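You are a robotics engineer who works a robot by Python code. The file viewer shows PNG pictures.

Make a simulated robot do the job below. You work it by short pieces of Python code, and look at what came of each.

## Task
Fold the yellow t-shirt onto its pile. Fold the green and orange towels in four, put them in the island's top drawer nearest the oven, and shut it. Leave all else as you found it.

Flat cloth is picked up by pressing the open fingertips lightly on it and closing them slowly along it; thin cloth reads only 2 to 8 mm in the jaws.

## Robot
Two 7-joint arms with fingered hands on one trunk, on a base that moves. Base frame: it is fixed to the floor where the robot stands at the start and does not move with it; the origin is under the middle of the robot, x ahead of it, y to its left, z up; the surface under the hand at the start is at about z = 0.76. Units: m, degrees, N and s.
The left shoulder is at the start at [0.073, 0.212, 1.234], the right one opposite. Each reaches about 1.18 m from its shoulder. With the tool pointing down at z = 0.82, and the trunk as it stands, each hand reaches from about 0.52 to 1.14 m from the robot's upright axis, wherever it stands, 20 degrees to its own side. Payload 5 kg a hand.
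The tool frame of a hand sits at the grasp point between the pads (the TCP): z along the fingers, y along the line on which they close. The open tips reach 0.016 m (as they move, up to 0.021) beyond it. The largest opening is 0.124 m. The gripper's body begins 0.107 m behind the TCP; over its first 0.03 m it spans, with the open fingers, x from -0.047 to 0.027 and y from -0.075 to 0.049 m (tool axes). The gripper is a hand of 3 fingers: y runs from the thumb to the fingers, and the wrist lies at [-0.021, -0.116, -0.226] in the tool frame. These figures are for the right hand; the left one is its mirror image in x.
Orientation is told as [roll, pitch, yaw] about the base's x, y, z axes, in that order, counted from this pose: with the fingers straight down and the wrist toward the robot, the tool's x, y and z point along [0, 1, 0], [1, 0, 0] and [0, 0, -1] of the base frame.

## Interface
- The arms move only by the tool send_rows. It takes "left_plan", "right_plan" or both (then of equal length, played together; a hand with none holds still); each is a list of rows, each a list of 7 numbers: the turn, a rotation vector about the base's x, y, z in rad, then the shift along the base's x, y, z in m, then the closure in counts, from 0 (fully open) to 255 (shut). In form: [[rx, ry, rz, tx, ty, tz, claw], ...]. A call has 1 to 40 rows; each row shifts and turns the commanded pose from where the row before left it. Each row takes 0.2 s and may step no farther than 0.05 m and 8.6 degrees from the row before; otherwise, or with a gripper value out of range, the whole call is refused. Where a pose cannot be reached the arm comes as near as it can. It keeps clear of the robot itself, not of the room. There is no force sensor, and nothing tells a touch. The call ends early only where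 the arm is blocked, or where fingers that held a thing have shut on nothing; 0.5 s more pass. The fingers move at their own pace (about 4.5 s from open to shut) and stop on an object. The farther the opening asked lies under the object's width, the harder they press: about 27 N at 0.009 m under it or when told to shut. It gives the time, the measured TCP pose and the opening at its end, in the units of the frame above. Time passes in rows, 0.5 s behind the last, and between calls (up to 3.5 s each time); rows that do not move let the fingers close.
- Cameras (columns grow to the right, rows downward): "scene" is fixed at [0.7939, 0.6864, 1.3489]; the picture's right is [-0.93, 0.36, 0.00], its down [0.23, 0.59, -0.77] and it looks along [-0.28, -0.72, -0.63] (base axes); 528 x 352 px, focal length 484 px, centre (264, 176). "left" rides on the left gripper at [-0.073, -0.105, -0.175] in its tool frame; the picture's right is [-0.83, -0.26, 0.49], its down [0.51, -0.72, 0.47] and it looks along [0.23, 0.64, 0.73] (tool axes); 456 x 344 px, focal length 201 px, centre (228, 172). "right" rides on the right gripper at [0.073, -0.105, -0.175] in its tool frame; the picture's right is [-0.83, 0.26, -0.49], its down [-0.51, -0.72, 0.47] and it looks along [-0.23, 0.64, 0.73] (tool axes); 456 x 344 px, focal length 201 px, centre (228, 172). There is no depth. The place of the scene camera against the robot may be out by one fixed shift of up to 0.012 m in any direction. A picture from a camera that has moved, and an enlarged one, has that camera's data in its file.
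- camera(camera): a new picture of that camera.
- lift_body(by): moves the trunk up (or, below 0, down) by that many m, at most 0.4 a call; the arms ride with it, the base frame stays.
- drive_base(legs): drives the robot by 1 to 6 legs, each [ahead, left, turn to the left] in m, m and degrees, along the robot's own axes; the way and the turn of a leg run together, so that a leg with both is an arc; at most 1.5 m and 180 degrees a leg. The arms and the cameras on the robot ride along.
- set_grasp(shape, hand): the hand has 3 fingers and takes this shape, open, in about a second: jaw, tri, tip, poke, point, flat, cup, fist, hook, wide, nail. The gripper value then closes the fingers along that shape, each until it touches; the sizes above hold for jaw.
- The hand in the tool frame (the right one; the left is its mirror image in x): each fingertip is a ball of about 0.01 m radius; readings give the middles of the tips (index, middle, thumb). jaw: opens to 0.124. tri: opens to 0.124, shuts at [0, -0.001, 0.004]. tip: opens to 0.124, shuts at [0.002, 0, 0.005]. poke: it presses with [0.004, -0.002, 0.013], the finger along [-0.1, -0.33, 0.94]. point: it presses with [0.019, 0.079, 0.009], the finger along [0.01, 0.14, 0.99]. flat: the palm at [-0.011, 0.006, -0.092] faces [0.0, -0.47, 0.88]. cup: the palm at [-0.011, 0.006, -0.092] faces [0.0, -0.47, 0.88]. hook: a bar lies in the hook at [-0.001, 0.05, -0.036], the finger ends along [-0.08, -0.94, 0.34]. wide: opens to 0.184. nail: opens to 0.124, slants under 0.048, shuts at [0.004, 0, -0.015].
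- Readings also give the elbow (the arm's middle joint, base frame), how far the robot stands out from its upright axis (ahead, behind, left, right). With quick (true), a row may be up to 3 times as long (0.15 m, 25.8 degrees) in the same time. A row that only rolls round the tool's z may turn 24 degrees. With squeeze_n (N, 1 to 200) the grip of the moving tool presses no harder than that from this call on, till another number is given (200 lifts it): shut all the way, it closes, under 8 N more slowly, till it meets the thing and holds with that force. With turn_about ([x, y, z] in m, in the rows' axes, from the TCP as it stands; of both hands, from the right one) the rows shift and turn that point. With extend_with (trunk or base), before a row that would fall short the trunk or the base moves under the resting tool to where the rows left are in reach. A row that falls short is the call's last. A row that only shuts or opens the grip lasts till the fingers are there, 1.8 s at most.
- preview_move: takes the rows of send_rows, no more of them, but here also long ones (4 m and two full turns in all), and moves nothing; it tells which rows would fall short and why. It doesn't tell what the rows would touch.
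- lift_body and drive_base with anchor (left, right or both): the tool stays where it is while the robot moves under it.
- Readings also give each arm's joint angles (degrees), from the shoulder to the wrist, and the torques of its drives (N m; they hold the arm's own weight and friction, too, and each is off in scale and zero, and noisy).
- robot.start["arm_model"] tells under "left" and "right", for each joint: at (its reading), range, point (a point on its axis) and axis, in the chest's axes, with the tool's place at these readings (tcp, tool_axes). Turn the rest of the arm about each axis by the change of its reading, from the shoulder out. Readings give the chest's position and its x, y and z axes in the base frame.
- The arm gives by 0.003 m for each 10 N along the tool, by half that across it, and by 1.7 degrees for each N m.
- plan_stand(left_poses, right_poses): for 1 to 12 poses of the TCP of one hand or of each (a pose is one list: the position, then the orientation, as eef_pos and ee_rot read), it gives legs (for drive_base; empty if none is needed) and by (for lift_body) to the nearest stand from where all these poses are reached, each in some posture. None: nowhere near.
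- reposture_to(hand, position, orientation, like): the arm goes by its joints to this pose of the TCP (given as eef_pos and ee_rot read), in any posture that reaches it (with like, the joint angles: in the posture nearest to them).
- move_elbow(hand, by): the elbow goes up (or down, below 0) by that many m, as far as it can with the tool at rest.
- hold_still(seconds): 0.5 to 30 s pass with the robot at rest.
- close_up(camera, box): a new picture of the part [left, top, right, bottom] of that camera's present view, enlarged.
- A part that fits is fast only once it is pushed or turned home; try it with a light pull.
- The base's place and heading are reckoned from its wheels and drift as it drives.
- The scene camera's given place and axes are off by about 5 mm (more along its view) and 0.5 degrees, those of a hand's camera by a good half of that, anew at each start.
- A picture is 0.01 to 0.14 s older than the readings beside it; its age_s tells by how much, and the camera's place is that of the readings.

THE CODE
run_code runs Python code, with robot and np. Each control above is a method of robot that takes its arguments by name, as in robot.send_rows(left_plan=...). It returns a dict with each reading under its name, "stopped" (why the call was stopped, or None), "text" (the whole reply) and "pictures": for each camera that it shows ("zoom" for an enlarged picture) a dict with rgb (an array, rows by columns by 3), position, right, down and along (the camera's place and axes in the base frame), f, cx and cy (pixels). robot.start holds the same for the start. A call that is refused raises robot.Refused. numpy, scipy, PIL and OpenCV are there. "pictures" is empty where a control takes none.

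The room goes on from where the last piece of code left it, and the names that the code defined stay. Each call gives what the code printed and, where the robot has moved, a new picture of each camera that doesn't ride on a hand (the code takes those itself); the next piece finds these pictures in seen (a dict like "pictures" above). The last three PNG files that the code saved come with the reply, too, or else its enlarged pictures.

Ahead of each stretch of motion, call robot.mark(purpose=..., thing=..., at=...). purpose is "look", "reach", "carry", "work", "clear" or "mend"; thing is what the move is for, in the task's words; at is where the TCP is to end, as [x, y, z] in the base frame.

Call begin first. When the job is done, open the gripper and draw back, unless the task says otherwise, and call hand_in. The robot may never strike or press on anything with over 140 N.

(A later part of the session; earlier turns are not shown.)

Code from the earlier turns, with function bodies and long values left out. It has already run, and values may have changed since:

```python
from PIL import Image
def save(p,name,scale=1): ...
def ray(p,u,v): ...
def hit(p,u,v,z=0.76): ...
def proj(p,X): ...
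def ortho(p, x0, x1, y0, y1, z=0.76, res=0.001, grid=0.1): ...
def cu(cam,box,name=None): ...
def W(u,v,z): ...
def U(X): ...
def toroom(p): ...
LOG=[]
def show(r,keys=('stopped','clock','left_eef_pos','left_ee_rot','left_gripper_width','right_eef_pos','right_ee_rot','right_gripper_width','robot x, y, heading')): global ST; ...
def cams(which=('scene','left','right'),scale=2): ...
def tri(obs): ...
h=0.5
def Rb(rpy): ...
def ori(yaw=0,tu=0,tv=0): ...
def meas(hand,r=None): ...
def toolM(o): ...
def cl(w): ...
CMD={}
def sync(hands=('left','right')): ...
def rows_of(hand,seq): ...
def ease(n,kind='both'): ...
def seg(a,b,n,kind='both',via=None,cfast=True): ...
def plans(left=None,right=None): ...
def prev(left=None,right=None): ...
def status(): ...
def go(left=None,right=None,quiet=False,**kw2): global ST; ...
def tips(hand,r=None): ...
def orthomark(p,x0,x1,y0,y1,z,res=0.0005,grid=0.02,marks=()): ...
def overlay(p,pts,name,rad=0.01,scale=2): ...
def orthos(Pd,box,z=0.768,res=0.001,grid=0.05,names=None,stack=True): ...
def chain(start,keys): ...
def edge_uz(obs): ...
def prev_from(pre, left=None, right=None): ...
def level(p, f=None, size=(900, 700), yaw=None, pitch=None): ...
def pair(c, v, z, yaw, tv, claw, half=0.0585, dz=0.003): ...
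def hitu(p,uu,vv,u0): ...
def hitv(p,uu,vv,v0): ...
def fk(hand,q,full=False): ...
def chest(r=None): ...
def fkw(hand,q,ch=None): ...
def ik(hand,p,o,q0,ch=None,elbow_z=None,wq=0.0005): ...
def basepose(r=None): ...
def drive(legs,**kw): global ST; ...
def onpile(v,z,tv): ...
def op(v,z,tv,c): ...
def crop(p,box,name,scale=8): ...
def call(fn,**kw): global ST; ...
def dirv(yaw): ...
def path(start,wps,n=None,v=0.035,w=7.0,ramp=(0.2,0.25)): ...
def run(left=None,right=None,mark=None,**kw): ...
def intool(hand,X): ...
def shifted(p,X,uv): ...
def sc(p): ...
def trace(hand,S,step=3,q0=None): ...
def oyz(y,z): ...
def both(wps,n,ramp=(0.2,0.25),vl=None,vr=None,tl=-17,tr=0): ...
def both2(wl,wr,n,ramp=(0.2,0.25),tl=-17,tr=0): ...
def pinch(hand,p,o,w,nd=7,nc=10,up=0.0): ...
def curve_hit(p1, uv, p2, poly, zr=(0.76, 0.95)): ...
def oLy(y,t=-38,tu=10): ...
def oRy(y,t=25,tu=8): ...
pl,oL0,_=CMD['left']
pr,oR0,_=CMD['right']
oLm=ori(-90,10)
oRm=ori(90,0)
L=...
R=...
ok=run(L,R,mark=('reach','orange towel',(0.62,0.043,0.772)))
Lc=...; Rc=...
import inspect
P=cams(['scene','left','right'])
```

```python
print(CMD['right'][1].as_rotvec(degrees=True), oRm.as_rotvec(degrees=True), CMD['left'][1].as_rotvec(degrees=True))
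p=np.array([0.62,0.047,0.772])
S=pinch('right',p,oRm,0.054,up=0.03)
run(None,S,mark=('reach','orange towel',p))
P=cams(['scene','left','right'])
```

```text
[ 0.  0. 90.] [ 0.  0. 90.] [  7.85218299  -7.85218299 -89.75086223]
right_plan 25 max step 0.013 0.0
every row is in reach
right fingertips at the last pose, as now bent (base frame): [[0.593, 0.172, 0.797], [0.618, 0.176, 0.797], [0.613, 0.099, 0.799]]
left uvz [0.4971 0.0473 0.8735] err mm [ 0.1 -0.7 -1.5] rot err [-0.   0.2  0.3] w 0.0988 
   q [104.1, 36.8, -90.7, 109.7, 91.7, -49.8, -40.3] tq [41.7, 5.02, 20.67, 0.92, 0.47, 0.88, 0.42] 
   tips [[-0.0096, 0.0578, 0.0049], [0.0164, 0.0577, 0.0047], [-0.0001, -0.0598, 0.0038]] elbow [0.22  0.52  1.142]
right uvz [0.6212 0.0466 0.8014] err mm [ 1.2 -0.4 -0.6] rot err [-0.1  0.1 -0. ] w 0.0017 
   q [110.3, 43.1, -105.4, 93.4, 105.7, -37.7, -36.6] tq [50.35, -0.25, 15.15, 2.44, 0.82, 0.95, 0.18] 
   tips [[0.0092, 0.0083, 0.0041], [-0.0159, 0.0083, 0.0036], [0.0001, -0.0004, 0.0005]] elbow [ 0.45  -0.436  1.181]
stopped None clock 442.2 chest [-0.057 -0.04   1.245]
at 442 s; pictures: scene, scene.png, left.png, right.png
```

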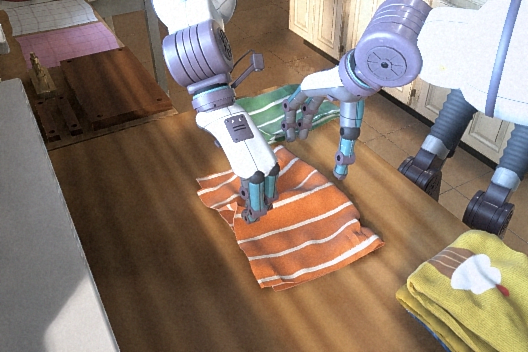

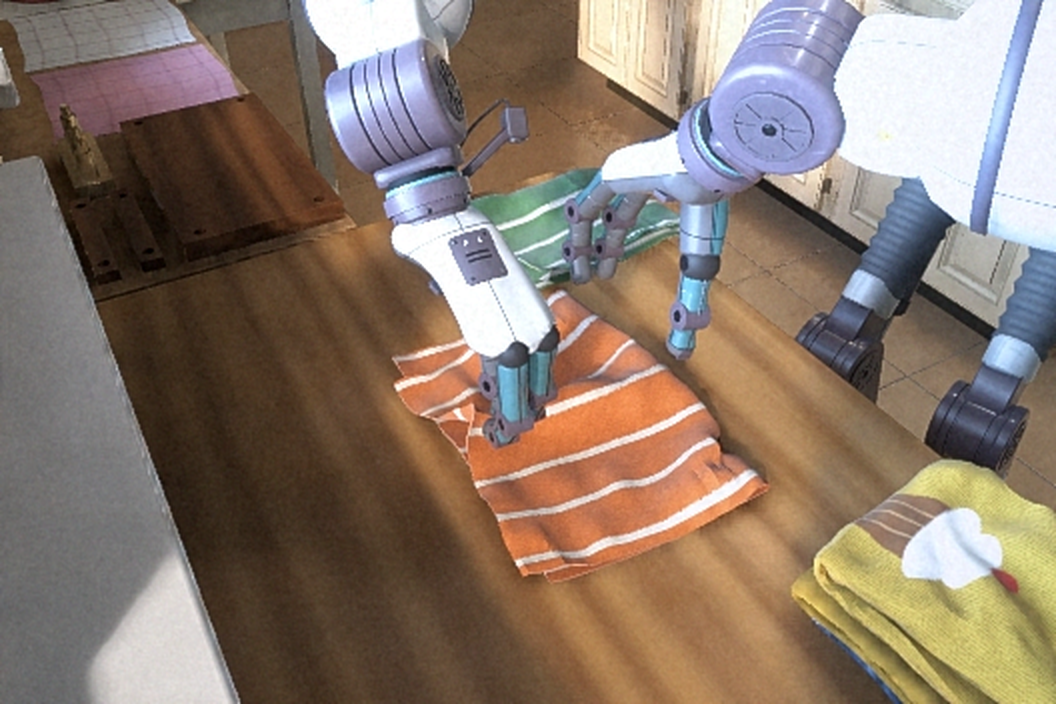

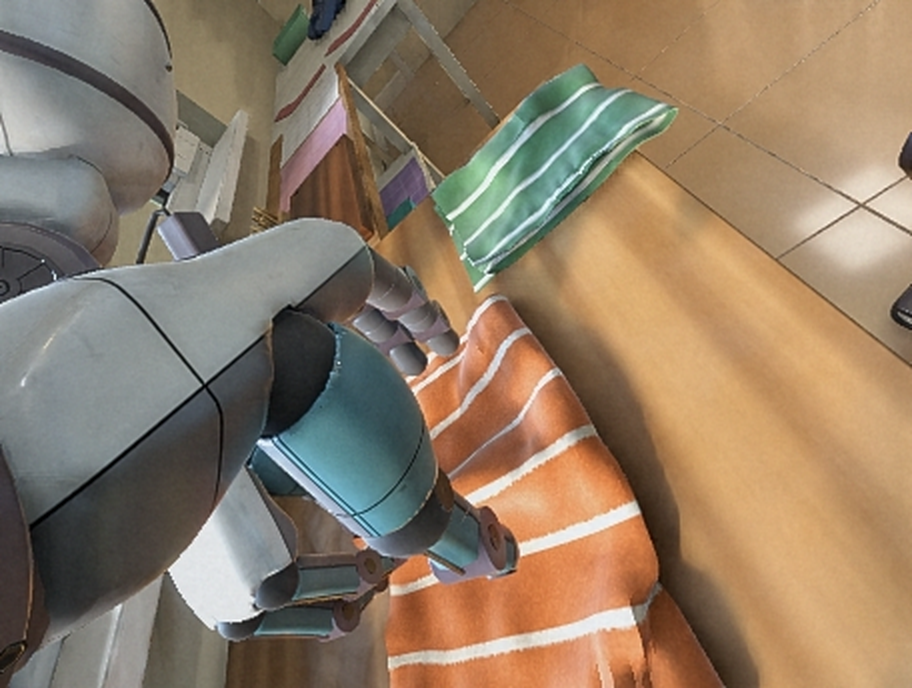

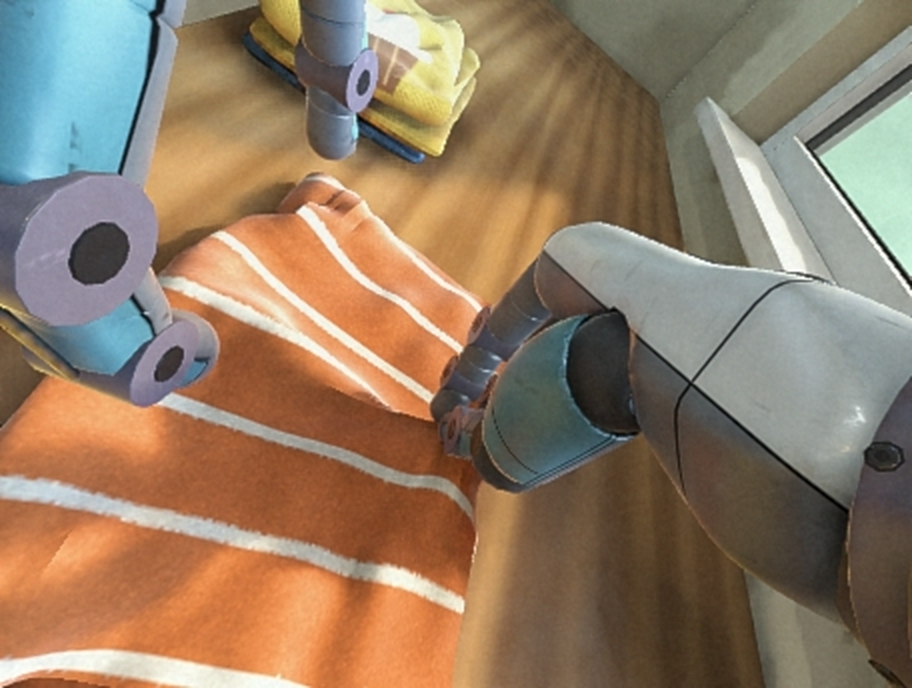

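```python
cu('scene',[180,150,330,300],'a.png')
cu('right',[160,150,290,280],'b.png')
cu('left',[120,230,260,344],'c.png')
```

```text
at 442 s; pictures: a.png, b.png, c.png
```

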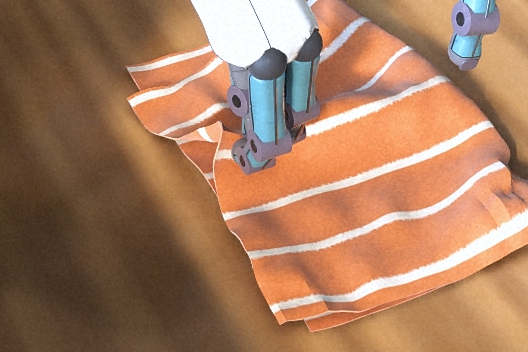

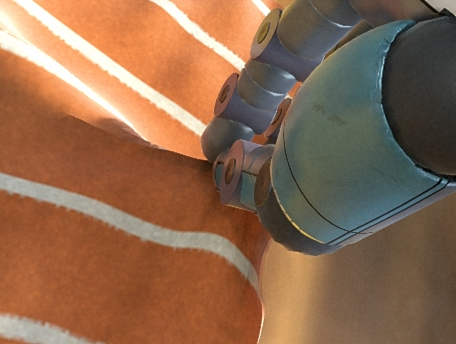

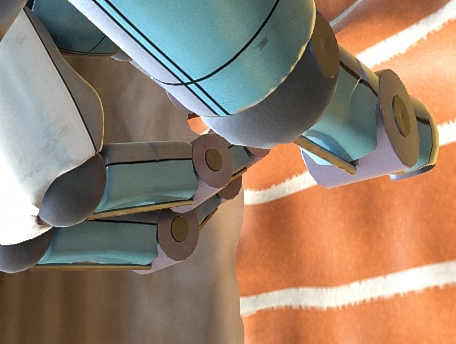

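```python
cu('scene',[200,185,275,235],'a.png')
cu('scene',[185,165,260,215],'b.png')
cu('scene',[240,250,315,300],'c.png')
print(ST['right_gripper_width'])
```

```text
0.0017
at 442 s; pictures: a.png, b.png, c.png
```

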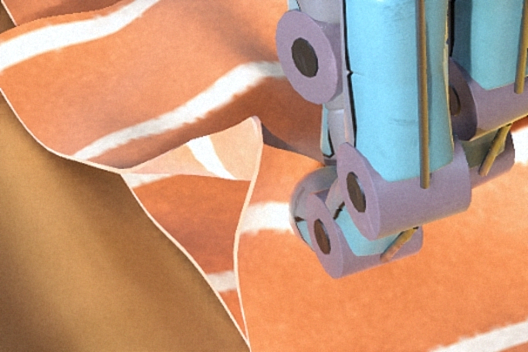

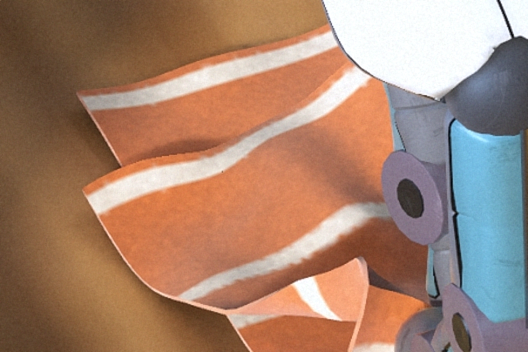

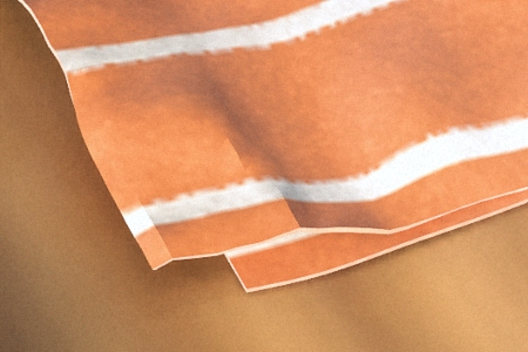

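```python
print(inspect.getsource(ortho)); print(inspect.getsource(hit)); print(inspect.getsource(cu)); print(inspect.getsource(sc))
ps=sc(toroom(P['scene']))
for n,(x,y) in dict(lowA=(392,357),topA=(394,382),lowB=(552,582),topB=(522,575),oldlowB=(572,590),oldtopB=(542,578),oldA=(394,360),foldB=(768,487),oldfoldB=(783,482),foldA=(560,292)).items():
    print(n,hit(ps,x*h,y*h,0.765).round(3))
for n,(x,y) in dict(low3=(200+130/7.04,185+180/7.04),low4=(200+210/7.04,185+283/7.04),lowedge=(200+248/7.04,185+350/7.04)).items():
    print(n,hit(ps,x,y,0.763).round(3))
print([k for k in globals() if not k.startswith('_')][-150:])
```

```text
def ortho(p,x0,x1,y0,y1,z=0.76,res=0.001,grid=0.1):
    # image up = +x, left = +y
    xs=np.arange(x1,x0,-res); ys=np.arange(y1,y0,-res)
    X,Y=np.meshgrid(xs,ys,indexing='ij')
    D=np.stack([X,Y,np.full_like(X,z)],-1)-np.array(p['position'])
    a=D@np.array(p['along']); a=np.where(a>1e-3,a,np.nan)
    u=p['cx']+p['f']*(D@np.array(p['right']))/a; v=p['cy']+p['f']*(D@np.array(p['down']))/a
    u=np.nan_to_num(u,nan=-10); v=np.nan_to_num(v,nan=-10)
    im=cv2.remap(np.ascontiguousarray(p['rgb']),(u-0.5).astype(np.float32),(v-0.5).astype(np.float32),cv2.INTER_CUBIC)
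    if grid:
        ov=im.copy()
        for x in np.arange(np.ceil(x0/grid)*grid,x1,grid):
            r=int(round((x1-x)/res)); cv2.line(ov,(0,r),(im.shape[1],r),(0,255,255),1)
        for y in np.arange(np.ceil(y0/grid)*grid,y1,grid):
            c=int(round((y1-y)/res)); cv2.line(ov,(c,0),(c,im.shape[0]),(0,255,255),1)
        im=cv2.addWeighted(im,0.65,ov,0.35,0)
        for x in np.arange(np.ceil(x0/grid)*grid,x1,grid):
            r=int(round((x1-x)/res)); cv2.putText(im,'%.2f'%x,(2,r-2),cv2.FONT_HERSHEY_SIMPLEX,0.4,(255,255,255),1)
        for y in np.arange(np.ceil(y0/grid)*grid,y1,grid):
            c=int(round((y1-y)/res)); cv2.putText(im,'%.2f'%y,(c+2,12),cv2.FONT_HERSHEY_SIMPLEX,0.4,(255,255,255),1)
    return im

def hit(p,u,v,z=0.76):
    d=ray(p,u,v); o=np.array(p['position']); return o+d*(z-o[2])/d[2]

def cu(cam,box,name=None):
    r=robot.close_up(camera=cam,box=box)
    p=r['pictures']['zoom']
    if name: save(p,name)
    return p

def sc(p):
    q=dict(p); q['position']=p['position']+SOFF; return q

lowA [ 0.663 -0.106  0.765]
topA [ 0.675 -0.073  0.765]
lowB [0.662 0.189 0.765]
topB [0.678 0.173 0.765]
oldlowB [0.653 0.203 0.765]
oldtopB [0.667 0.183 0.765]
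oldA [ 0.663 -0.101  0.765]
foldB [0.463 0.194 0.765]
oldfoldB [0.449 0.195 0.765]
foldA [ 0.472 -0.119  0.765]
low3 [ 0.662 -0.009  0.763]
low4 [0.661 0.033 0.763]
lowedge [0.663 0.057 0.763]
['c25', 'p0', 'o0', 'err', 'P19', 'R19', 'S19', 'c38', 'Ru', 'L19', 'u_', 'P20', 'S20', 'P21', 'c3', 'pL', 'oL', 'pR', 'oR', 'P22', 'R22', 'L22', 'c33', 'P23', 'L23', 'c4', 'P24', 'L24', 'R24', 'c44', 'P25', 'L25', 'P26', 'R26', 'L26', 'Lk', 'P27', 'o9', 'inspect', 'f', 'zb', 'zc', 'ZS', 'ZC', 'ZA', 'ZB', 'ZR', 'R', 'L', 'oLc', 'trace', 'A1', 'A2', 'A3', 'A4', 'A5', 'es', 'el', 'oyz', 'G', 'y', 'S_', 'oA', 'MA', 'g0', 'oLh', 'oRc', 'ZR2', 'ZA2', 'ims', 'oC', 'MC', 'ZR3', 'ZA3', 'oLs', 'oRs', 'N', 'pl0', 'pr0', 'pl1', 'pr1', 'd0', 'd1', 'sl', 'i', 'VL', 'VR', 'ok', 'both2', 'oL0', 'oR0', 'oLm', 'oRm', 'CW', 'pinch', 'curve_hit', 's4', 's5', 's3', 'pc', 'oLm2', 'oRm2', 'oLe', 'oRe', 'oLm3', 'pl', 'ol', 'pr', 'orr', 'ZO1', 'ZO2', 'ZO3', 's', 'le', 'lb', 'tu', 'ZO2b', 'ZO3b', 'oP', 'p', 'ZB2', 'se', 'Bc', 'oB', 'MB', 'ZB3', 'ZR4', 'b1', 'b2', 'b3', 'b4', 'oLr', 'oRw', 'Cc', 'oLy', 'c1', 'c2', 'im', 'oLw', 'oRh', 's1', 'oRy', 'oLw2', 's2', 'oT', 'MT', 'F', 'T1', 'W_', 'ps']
at 442 s; pictures: none, as the robot has not moved
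```

```python
p=np.array([0.62,0.046,0.773])
S=chain(CMD['right'],[(p,oRm,255.,5,'both')])
S+=seg(S[-1],(np.array([0.62,0.042,0.7725]),oRm,cl(0.068)),12,'lin',cfast=False)
run(None,S,mark=('mend','orange towel',[0.62,0.042,0.7725]))
P=cams(['scene','right'])
cu('scene',[180,150,330,300],'a.png')
```

```text
right_plan 17 max step 0.008 0.0
every row is in reach
right fingertips at the last pose, as now bent (base frame): [[0.597, 0.14, 0.769], [0.622, 0.142, 0.769], [0.608, 0.131, 0.773]]
left uvz [0.4969 0.0474 0.8736] err mm [-0.1 -0.6 -1.4] rot err [-0.   0.2  0.3] w 0.0988 
   q [104.1, 36.8, -90.7, 109.7, 91.7, -49.8, -40.3] tq [41.68, 5.2, 20.71, 1.03, 0.52, 0.87, 0.39] 
   tips [[-0.0096, 0.0578, 0.0049], [0.0164, 0.0577, 0.0047], [-0.0001, -0.0598, 0.0038]] elbow [0.22  0.52  1.142]
right uvz [0.6209 0.0442 0.774 ] err mm [0.9 2.2 1.5] rot err [ 0.2 -0.1 -0. ] w 0.0641 
   q [108.3, 42.7, -105.9, 92.1, 105.8, -35.8, -38.6] tq [47.59, 1.19, 14.26, 2.29, 0.45, 0.47, -0.01] 
   tips [[0.0074, 0.0389, 0.0056], [-0.0148, 0.0464, 0.0042], [-0.0007, -0.04, 0.0026]] elbow [ 0.448 -0.434  1.167]
stopped None clock 447.1 chest [-0.057 -0.04   1.245]
at 448 s; pictures: scene, scene.png, right.png, a.png
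```

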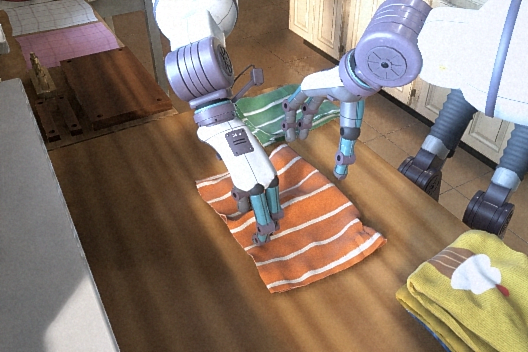

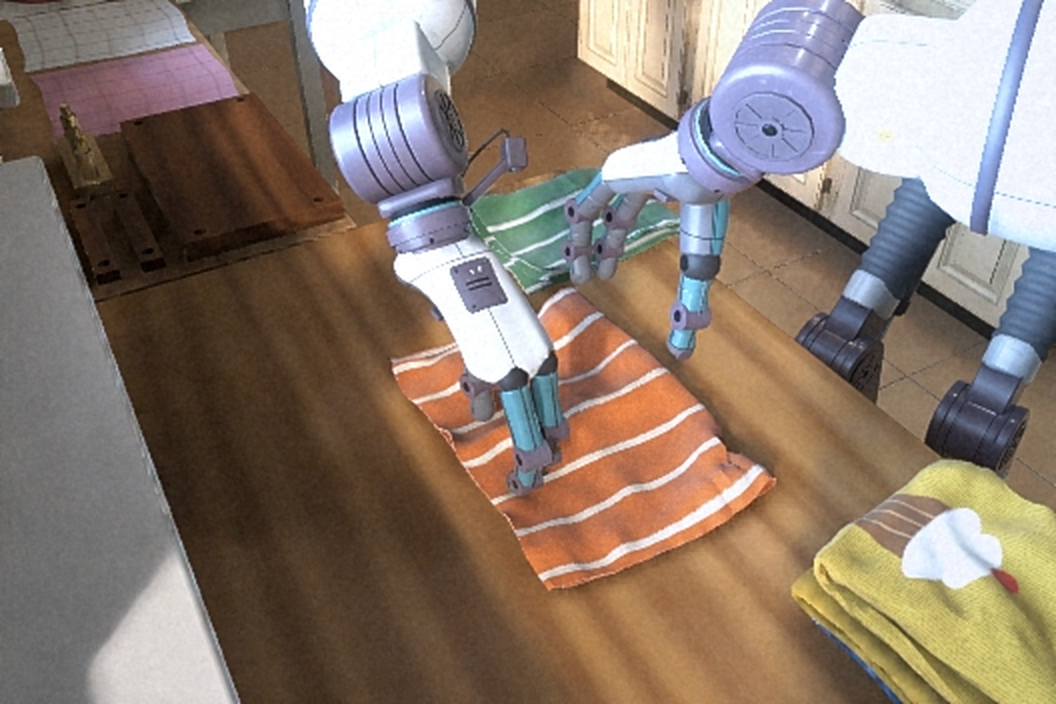

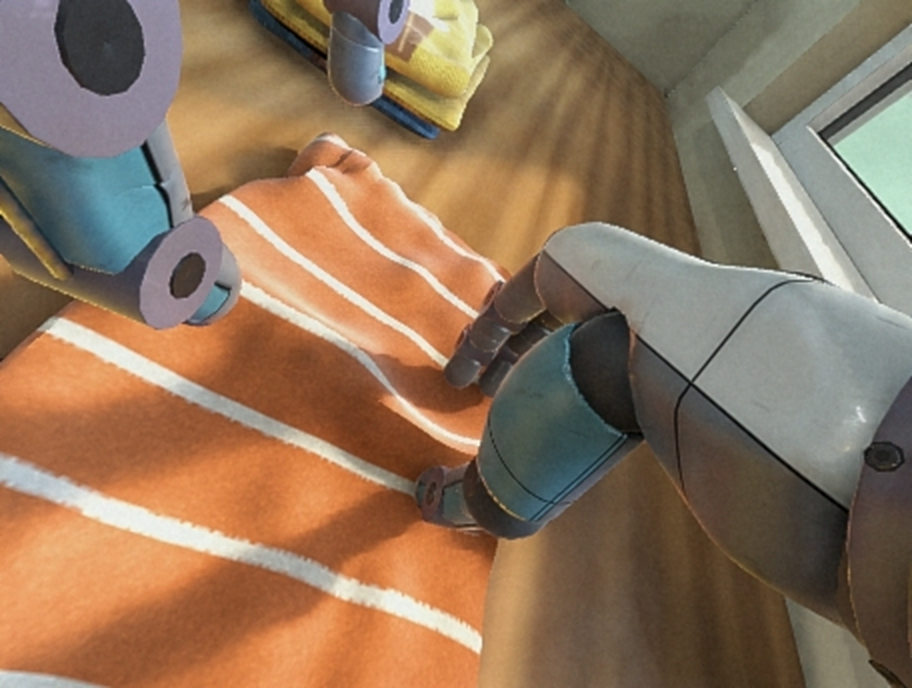

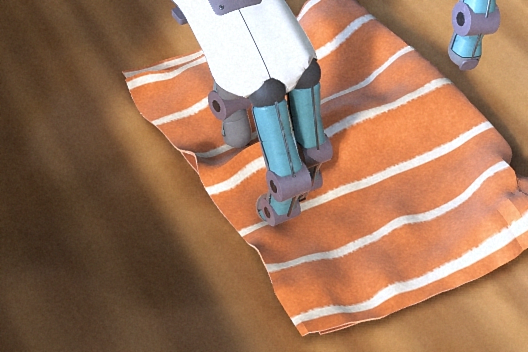

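```python
status()
print(CMD['right'][0],CMD['right'][2])
print(tips('right'))
P=cams(['scene','right'])
cu('scene',[200,185,290,245],'a.png')
```

```text
left uvz [0.4969 0.0474 0.8736] err mm [-0.1 -0.6 -1.4] rot err [-0.   0.2  0.3] w 0.0988 
   q [104.1, 36.8, -90.7, 109.7, 91.7, -49.8, -40.3] tq [41.68, 5.2, 20.71, 1.03, 0.52, 0.87, 0.39] 
   tips [[-0.0096, 0.0578, 0.0049], [0.0164, 0.0577, 0.0047], [-0.0001, -0.0598, 0.0038]] elbow [0.22  0.52  1.142]
right uvz [0.6209 0.0442 0.774 ] err mm [0.9 2.2 1.5] rot err [ 0.2 -0.1 -0. ] w 0.0641 
   q [108.3, 42.7, -105.9, 92.1, 105.8, -35.8, -38.6] tq [47.59, 1.19, 14.26, 2.29, 0.45, 0.47, -0.01] 
   tips [[0.0074, 0.0389, 0.0056], [-0.0148, 0.0464, 0.0042], [-0.0007, -0.04, 0.0026]] elbow [ 0.448 -0.434  1.167]
stopped None clock 447.1 chest [-0.057 -0.04   1.245]
[0.62   0.042  0.7725] 115.16129032258061
[array([0.61349858, 0.08315353, 0.76852291]), array([0.6356961 , 0.09064846, 0.76998783]), array([0.62159333, 0.00424349, 0.77126162])]
at 448 s; pictures: scene.png, right.png, a.png
```

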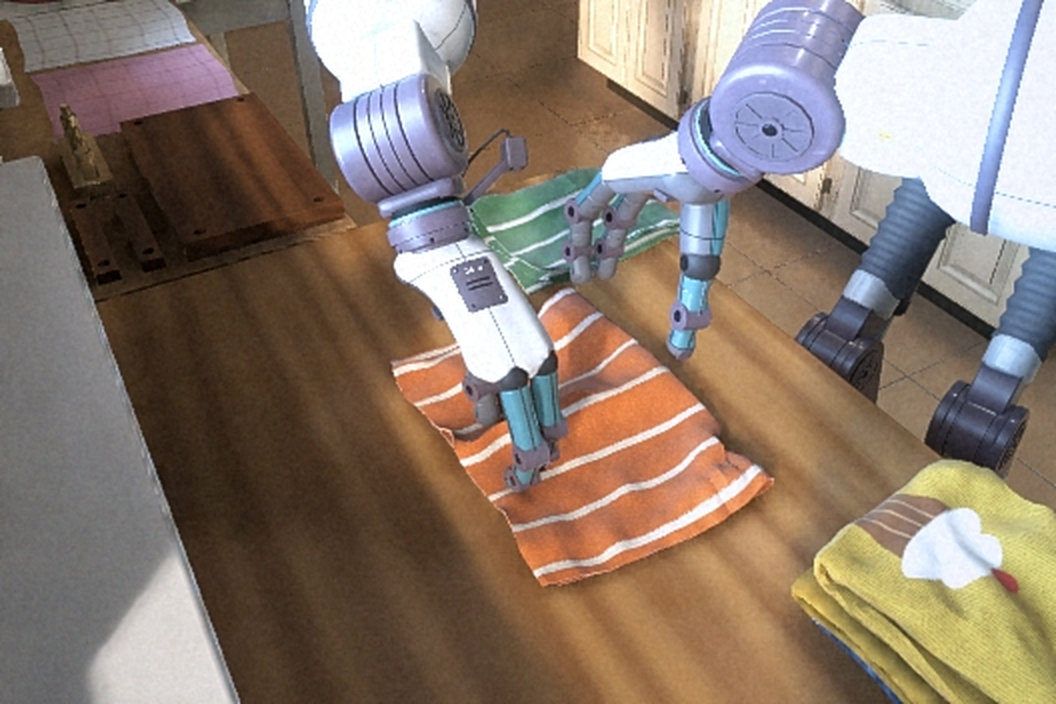

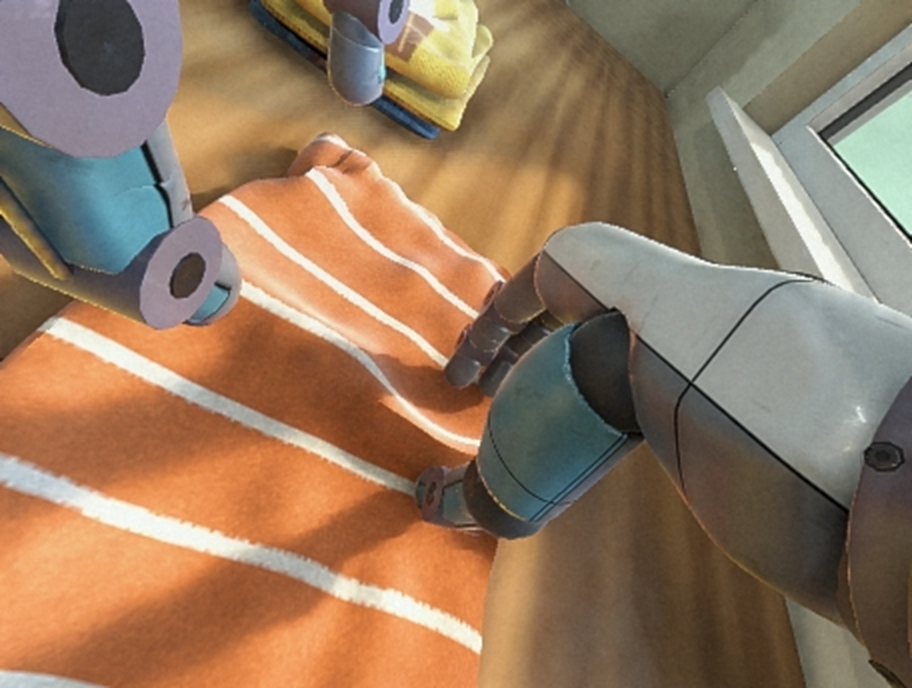

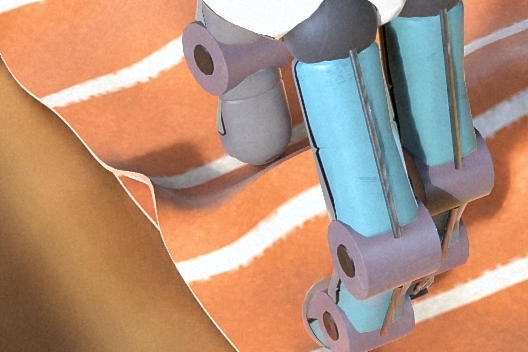

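```python
oRp=ori(90,0,3)
p=np.array([0.62,0.043,0.7705])
S=seg(CMD['right'],(p,oRp,CMD['right'][2]),2,'lin')
S+=seg(S[-1],(p,oRp,cl(0.028)),10,'lin',cfast=False)
run(None,S,mark=('reach','orange towel',p))
print(tips('right'))
P=cams(['right'])
cu('scene',[200,185,290,245],'a.png');cu('scene',[180,150,330,300],'b.png')
```

```text
right_plan 12 max step 0.001 1.5
every row is in reach
right fingertips at the last pose, as now bent (base frame): [[0.595, 0.167, 0.768], [0.616, 0.176, 0.769], [0.612, 0.1, 0.766]]
left uvz [0.4971 0.0473 0.8739] err mm [ 0.1 -0.7 -1.1] rot err [-0.   0.1  0.3] w 0.0988 
   q [104.1, 36.8, -90.7, 109.7, 91.7, -49.8, -40.3] tq [41.09, 5.04, 20.74, 1.08, 0.49, 0.88, 0.38] 
   tips [[-0.0096, 0.0578, 0.0049], [0.0164, 0.0577, 0.0047], [-0.0001, -0.0598, 0.0038]] elbow [0.22  0.52  1.142]
right uvz [0.6205 0.0436 0.7732] err mm [0.5 0.6 2.7] rot err [-0.4 -0.1 -0.1] w 0.0236 
   q [106.6, 43.8, -104.1, 92.2, 107.6, -34.7, -41.5] tq [45.63, 0.32, 12.87, 3.19, 0.53, 0.56, -0.04] 
   tips [[0.0076, 0.0182, 0.0042], [-0.0147, 0.0215, 0.004], [0.0015, -0.0149, 0.002]] elbow [ 0.443 -0.442  1.158]
stopped None clock 452.7 chest [-0.057 -0.04   1.246]
[array([0.61293031, 0.06197042, 0.76981669]), array([0.63523563, 0.06521726, 0.77020506]), array([0.61896857, 0.02879363, 0.77052354])]
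at 453 s; pictures: scene, right.png, a.png, b.png
```

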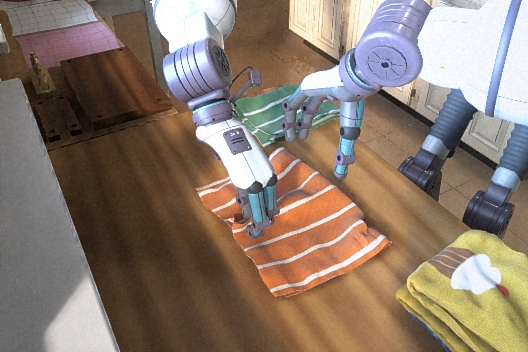

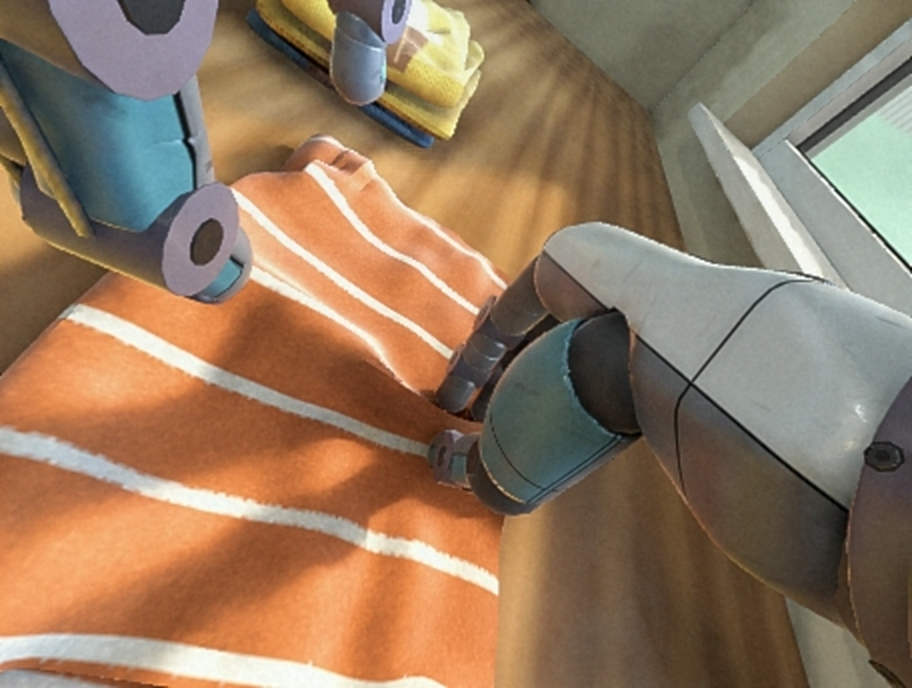

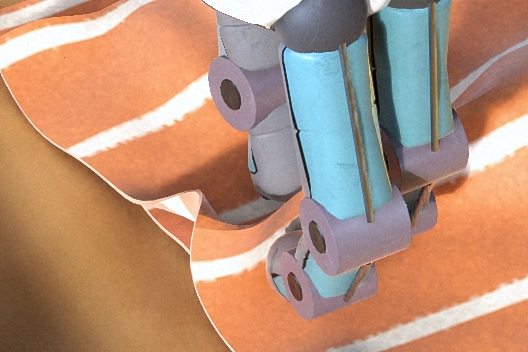

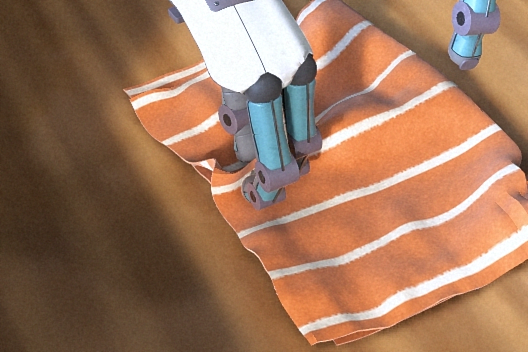

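```python
print(len(LOG)); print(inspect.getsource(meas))
for i,r in enumerate(LOG):
    try:
        p=U(r['right_eef_pos']); 
        pl_=U(r['left_eef_pos'])
    except Exception as e:
        print(i,list(r.keys())); break
    if p[2]<0.83 or i>len(LOG)-30:
        print(i,r['clock'],'R',p.round(4),np.round(r['right_ee_rot'],0),r['right_gripper_width'],r['right_fingertips'],'| L',pl_.round(3),r['left_gripper_width'])
```

```text
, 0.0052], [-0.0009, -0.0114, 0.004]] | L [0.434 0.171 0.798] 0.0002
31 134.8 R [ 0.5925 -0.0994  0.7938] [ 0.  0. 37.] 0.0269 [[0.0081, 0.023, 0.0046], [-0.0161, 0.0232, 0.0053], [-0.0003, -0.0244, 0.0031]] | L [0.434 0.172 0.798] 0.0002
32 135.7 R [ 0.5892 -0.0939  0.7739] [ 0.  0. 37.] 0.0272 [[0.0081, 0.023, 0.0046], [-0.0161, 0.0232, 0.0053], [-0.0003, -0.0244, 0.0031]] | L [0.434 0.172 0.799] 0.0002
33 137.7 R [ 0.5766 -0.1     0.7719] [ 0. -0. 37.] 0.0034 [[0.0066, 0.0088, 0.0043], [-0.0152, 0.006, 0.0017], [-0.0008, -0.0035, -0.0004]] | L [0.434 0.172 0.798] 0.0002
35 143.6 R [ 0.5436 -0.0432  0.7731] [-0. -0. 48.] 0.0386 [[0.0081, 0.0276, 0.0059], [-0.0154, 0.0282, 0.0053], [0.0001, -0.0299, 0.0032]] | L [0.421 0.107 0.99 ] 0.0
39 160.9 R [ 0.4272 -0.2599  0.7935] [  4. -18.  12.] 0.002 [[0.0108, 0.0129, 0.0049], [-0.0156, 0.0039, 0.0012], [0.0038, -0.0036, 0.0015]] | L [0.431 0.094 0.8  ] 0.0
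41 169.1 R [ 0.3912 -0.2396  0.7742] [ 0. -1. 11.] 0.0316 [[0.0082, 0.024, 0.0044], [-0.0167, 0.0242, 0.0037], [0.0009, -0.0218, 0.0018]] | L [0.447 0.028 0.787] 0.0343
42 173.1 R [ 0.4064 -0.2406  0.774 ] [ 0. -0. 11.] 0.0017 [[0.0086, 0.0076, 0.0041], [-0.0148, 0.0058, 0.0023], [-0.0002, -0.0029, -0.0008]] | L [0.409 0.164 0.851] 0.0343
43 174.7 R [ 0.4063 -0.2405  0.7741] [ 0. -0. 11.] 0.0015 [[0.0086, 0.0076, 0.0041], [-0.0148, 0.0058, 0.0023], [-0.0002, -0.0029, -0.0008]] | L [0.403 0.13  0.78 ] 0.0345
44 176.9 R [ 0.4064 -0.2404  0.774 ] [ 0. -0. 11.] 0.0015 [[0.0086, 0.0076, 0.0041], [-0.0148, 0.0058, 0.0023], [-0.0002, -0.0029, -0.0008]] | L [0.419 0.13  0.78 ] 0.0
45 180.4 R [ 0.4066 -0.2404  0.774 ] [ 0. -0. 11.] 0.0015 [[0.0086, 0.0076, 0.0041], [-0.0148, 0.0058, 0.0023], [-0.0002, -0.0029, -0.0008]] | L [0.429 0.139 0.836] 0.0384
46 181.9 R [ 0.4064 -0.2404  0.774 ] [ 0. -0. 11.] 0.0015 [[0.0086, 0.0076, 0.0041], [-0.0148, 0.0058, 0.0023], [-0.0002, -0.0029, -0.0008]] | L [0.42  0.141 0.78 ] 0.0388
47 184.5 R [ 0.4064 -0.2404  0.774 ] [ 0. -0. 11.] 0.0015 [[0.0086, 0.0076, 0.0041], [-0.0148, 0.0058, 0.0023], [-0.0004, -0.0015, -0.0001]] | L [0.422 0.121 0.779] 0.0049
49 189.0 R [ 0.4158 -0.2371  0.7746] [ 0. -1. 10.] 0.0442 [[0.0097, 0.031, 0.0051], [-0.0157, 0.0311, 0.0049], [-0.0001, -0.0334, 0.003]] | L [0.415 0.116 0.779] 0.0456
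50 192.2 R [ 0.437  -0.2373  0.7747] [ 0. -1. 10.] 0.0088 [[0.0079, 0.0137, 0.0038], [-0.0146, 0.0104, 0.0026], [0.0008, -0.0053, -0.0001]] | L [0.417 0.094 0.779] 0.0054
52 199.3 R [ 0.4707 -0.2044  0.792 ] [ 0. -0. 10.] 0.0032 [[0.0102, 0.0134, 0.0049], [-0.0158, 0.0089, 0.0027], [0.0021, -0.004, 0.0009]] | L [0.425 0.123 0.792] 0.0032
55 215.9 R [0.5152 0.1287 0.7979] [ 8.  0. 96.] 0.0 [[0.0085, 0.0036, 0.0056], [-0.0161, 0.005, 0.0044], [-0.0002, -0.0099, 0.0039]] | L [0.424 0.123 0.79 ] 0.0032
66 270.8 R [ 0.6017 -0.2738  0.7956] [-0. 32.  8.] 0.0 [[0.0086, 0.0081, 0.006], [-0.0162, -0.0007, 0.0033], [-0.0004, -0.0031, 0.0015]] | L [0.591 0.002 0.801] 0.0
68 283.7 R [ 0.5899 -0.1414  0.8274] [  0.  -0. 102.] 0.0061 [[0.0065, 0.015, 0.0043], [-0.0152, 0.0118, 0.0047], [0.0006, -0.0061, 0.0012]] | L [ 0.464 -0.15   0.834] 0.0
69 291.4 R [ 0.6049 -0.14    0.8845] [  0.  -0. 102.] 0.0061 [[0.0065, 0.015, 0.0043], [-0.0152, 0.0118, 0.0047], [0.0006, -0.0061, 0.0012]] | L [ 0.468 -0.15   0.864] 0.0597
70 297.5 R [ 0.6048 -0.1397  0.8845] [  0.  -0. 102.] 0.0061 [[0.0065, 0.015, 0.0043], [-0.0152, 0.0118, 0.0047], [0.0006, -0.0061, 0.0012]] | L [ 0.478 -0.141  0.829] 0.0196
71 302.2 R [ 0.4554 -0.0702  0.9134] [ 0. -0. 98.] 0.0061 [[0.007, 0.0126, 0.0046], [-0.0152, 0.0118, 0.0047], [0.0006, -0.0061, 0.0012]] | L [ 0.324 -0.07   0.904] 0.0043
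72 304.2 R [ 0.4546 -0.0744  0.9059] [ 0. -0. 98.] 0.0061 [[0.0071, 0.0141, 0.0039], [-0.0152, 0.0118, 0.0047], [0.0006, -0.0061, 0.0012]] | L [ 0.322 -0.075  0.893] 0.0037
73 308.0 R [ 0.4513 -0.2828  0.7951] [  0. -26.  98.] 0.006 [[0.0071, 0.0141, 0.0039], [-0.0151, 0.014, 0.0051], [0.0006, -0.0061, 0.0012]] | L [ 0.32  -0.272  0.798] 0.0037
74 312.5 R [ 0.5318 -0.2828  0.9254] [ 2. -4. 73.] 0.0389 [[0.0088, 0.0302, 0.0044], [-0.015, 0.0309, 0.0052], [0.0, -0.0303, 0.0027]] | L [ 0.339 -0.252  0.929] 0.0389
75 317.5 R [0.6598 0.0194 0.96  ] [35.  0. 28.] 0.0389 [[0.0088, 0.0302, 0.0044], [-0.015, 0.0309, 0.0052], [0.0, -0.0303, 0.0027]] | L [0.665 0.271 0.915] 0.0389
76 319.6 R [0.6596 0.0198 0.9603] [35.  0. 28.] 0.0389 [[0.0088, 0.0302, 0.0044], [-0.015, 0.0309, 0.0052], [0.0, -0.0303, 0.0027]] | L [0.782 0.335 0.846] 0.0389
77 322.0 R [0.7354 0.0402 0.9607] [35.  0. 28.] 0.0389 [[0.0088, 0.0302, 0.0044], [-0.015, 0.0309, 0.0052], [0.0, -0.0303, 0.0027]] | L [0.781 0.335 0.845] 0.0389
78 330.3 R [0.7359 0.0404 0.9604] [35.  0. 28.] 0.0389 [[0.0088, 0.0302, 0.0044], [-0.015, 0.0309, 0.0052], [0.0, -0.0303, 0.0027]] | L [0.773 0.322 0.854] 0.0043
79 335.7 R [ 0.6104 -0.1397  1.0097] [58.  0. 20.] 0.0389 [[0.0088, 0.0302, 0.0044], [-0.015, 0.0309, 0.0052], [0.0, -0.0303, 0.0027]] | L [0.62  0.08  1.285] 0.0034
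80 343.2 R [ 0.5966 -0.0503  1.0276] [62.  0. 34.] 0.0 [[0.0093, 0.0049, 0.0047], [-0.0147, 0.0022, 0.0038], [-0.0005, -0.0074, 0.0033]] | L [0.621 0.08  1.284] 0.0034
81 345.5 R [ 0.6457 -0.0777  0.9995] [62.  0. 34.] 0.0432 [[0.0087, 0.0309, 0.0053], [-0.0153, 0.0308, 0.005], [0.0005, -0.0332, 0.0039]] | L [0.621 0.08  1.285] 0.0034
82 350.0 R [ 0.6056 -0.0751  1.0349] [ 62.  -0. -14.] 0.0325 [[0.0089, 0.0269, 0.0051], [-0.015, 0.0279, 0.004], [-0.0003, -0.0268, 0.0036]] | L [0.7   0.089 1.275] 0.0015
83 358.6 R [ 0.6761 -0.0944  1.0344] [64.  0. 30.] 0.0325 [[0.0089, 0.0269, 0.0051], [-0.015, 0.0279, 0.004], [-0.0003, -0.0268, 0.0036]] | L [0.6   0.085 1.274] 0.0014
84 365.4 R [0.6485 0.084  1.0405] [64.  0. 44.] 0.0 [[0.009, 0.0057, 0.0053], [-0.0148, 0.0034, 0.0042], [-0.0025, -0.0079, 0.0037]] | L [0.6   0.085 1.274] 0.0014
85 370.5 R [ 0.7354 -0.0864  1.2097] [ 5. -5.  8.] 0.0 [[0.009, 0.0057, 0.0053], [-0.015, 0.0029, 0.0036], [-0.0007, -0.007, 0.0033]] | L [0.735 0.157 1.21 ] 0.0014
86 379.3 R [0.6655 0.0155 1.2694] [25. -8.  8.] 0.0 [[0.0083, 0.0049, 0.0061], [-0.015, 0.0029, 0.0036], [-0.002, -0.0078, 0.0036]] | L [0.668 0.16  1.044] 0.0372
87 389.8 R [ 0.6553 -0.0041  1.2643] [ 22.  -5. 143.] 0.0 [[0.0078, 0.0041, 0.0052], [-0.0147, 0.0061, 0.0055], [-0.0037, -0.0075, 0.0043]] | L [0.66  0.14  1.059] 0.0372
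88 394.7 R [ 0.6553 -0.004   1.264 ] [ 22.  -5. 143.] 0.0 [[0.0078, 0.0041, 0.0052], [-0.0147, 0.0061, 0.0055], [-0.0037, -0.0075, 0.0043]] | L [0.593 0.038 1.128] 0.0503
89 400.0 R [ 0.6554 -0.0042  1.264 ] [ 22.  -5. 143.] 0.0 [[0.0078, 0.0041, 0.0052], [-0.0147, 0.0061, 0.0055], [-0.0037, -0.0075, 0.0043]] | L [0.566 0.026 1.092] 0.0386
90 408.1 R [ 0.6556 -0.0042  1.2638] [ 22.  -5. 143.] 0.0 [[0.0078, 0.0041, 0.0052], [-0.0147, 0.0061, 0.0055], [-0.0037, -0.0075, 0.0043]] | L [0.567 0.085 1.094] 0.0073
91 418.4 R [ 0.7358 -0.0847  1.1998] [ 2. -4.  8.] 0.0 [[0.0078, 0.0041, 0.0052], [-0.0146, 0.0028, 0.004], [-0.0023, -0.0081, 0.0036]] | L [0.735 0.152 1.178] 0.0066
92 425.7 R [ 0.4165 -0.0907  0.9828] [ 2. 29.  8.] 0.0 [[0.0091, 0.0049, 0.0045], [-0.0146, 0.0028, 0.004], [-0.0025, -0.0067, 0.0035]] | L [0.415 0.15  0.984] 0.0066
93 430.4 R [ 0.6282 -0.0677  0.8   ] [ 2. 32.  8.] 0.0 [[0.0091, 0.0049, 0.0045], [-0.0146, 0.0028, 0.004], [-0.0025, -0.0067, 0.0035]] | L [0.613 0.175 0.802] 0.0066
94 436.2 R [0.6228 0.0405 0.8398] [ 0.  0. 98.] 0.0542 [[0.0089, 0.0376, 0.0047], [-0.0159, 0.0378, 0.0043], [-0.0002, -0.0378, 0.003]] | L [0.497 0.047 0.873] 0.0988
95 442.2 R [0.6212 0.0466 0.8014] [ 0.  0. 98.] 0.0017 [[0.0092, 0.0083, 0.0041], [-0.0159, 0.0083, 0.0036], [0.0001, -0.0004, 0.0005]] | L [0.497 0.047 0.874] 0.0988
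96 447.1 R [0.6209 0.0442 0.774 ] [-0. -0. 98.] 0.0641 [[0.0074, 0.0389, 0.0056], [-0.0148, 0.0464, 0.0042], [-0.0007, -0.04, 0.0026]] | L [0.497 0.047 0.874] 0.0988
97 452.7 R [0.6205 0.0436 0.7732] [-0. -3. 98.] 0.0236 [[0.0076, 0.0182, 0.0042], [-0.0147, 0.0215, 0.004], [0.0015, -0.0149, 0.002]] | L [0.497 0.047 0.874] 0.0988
at 453 s; pictures: none, as the robot has not moved
```

```python
cu('right',[190,160,270,240],'a.png')
cu('left',[130,250,250,344],'b.png')
cu('scene',[215,200,275,240],'c.png')
```

```text
at 453 s; pictures: a.png, b.png, c.png
```

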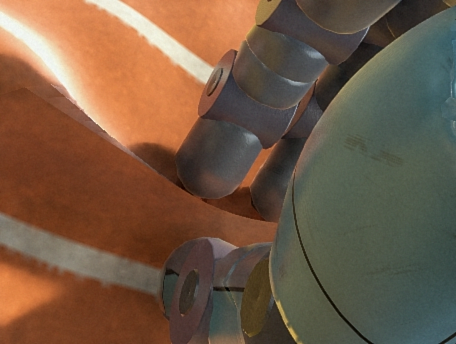

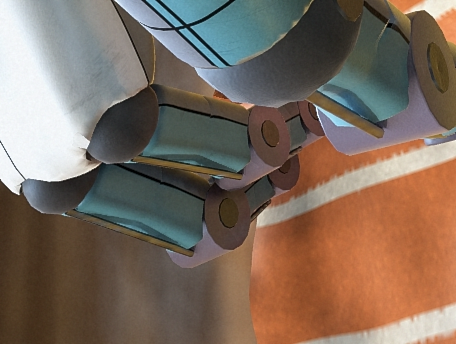

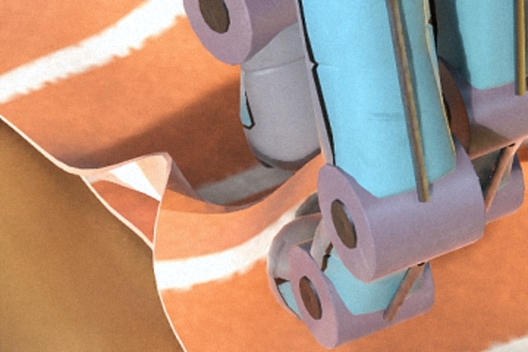

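```python
p=np.array([0.62,0.043,0.7712])
S=seg(CMD['right'],(p,ori(90,0,1.5),cl(0.072)),10,'lin',cfast=False)
oRp=ori(90,0,0.5); p=np.array([0.62,0.043,0.7688])
S+=seg(S[-1],(p,oRp,cl(0.072)),2,'lin')
S+=seg(S[-1],(p,oRp,cl(0.032)),12,'lin',cfast=False)
run(None,S,mark=('mend','orange towel',p))
print(tips('right'))
P=cams(['right'])
cu('scene',[200,185,290,245],'a.png');cu('scene',[180,150,330,300],'b.png')
```

```text
right_plan 24 max step 0.001 0.5
every row is in reach
right fingertips at the last pose, as now bent (base frame): [[0.597, 0.15, 0.766], [0.619, 0.156, 0.766], [0.609, 0.118, 0.767]]
left uvz [0.497  0.0472 0.8741] err mm [ 0.  -0.8 -0.9] rot err [-0.   0.1  0.3] w 0.0988 
   q [104.1, 36.8, -90.7, 109.7, 91.7, -49.8, -40.3] tq [41.13, 5.14, 20.44, 0.91, 0.45, 0.9, 0.42] 
   tips [[-0.0096, 0.0578, 0.0049], [0.0164, 0.0577, 0.0047], [-0.0001, -0.0598, 0.0038]] elbow [0.22  0.52  1.142]
right uvz [0.6206 0.0448 0.7728] err mm [0.6 1.8 4. ] rot err [ 0.3 -0.2 -0.3] w 0.0262 
   q [107.7, 42.9, -105.4, 92.2, 105.6, -35.3, -38.7] tq [44.48, 2.07, 11.77, 2.41, 0.07, 0.23, -0.11] 
   tips [[0.0075, 0.0181, 0.0034], [-0.0145, 0.0231, 0.0042], [0.0006, -0.0158, 0.001]] elbow [ 0.447 -0.436  1.163]
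stopped None clock 461.0 chest [-0.057 -0.04   1.246]
[array([0.61317219, 0.06297171, 0.76962689]), array([0.63520078, 0.06786604, 0.76897357]), array([0.61988602, 0.02900555, 0.77157741])]
at 461 s; pictures: scene, right.png, a.png, b.png
```

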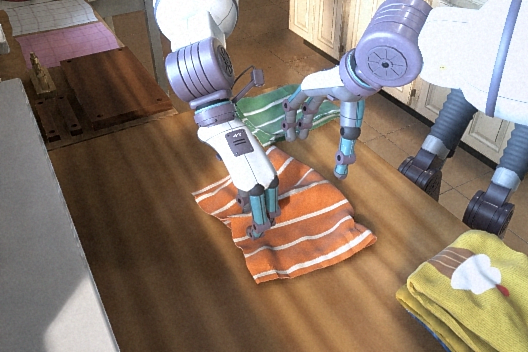

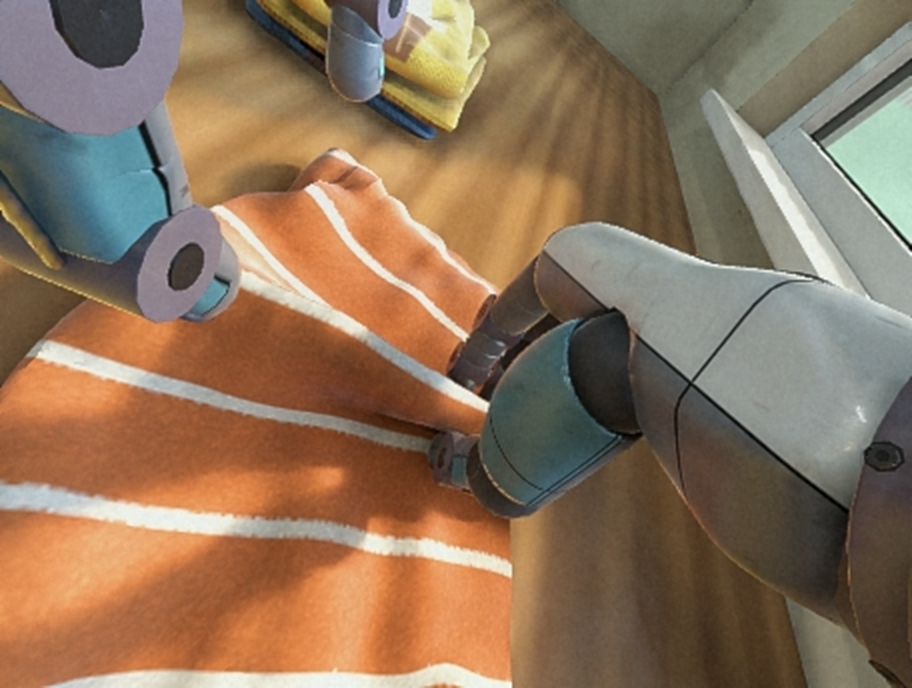

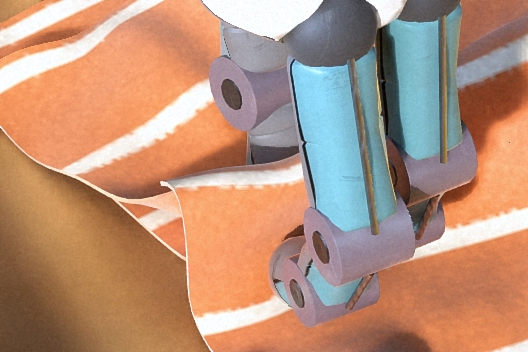

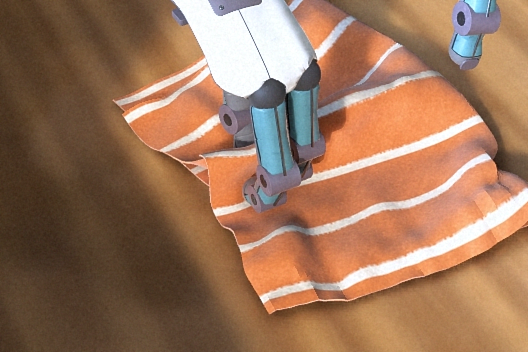

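```python
za=sc(toroom(cu('scene',[180,170,255,220],'a.png')))
zb=sc(toroom(cu('scene',[235,250,310,300],'b.png')))
zs=sc(toroom(cams(['scene'])['scene']))
im=ortho(zs,0.40,0.75,-0.18,0.27,z=0.765,res=0.0006,grid=0.05); Image.fromarray(im).save('o.png')
print(hit(zs,190.2,192.6,0.763),hit(zs,256.7,283.4,0.765))
cu('scene',[180,170,255,220],'a.png');cu('scene',[235,250,310,300],'b.png');Image.fromarray(im).save('o.png')
```

```text
[ 0.6871385  -0.07670994  0.763     ] [0.68020861 0.1634399  0.765     ]
at 461 s; pictures: a.png, b.png, o.png
```

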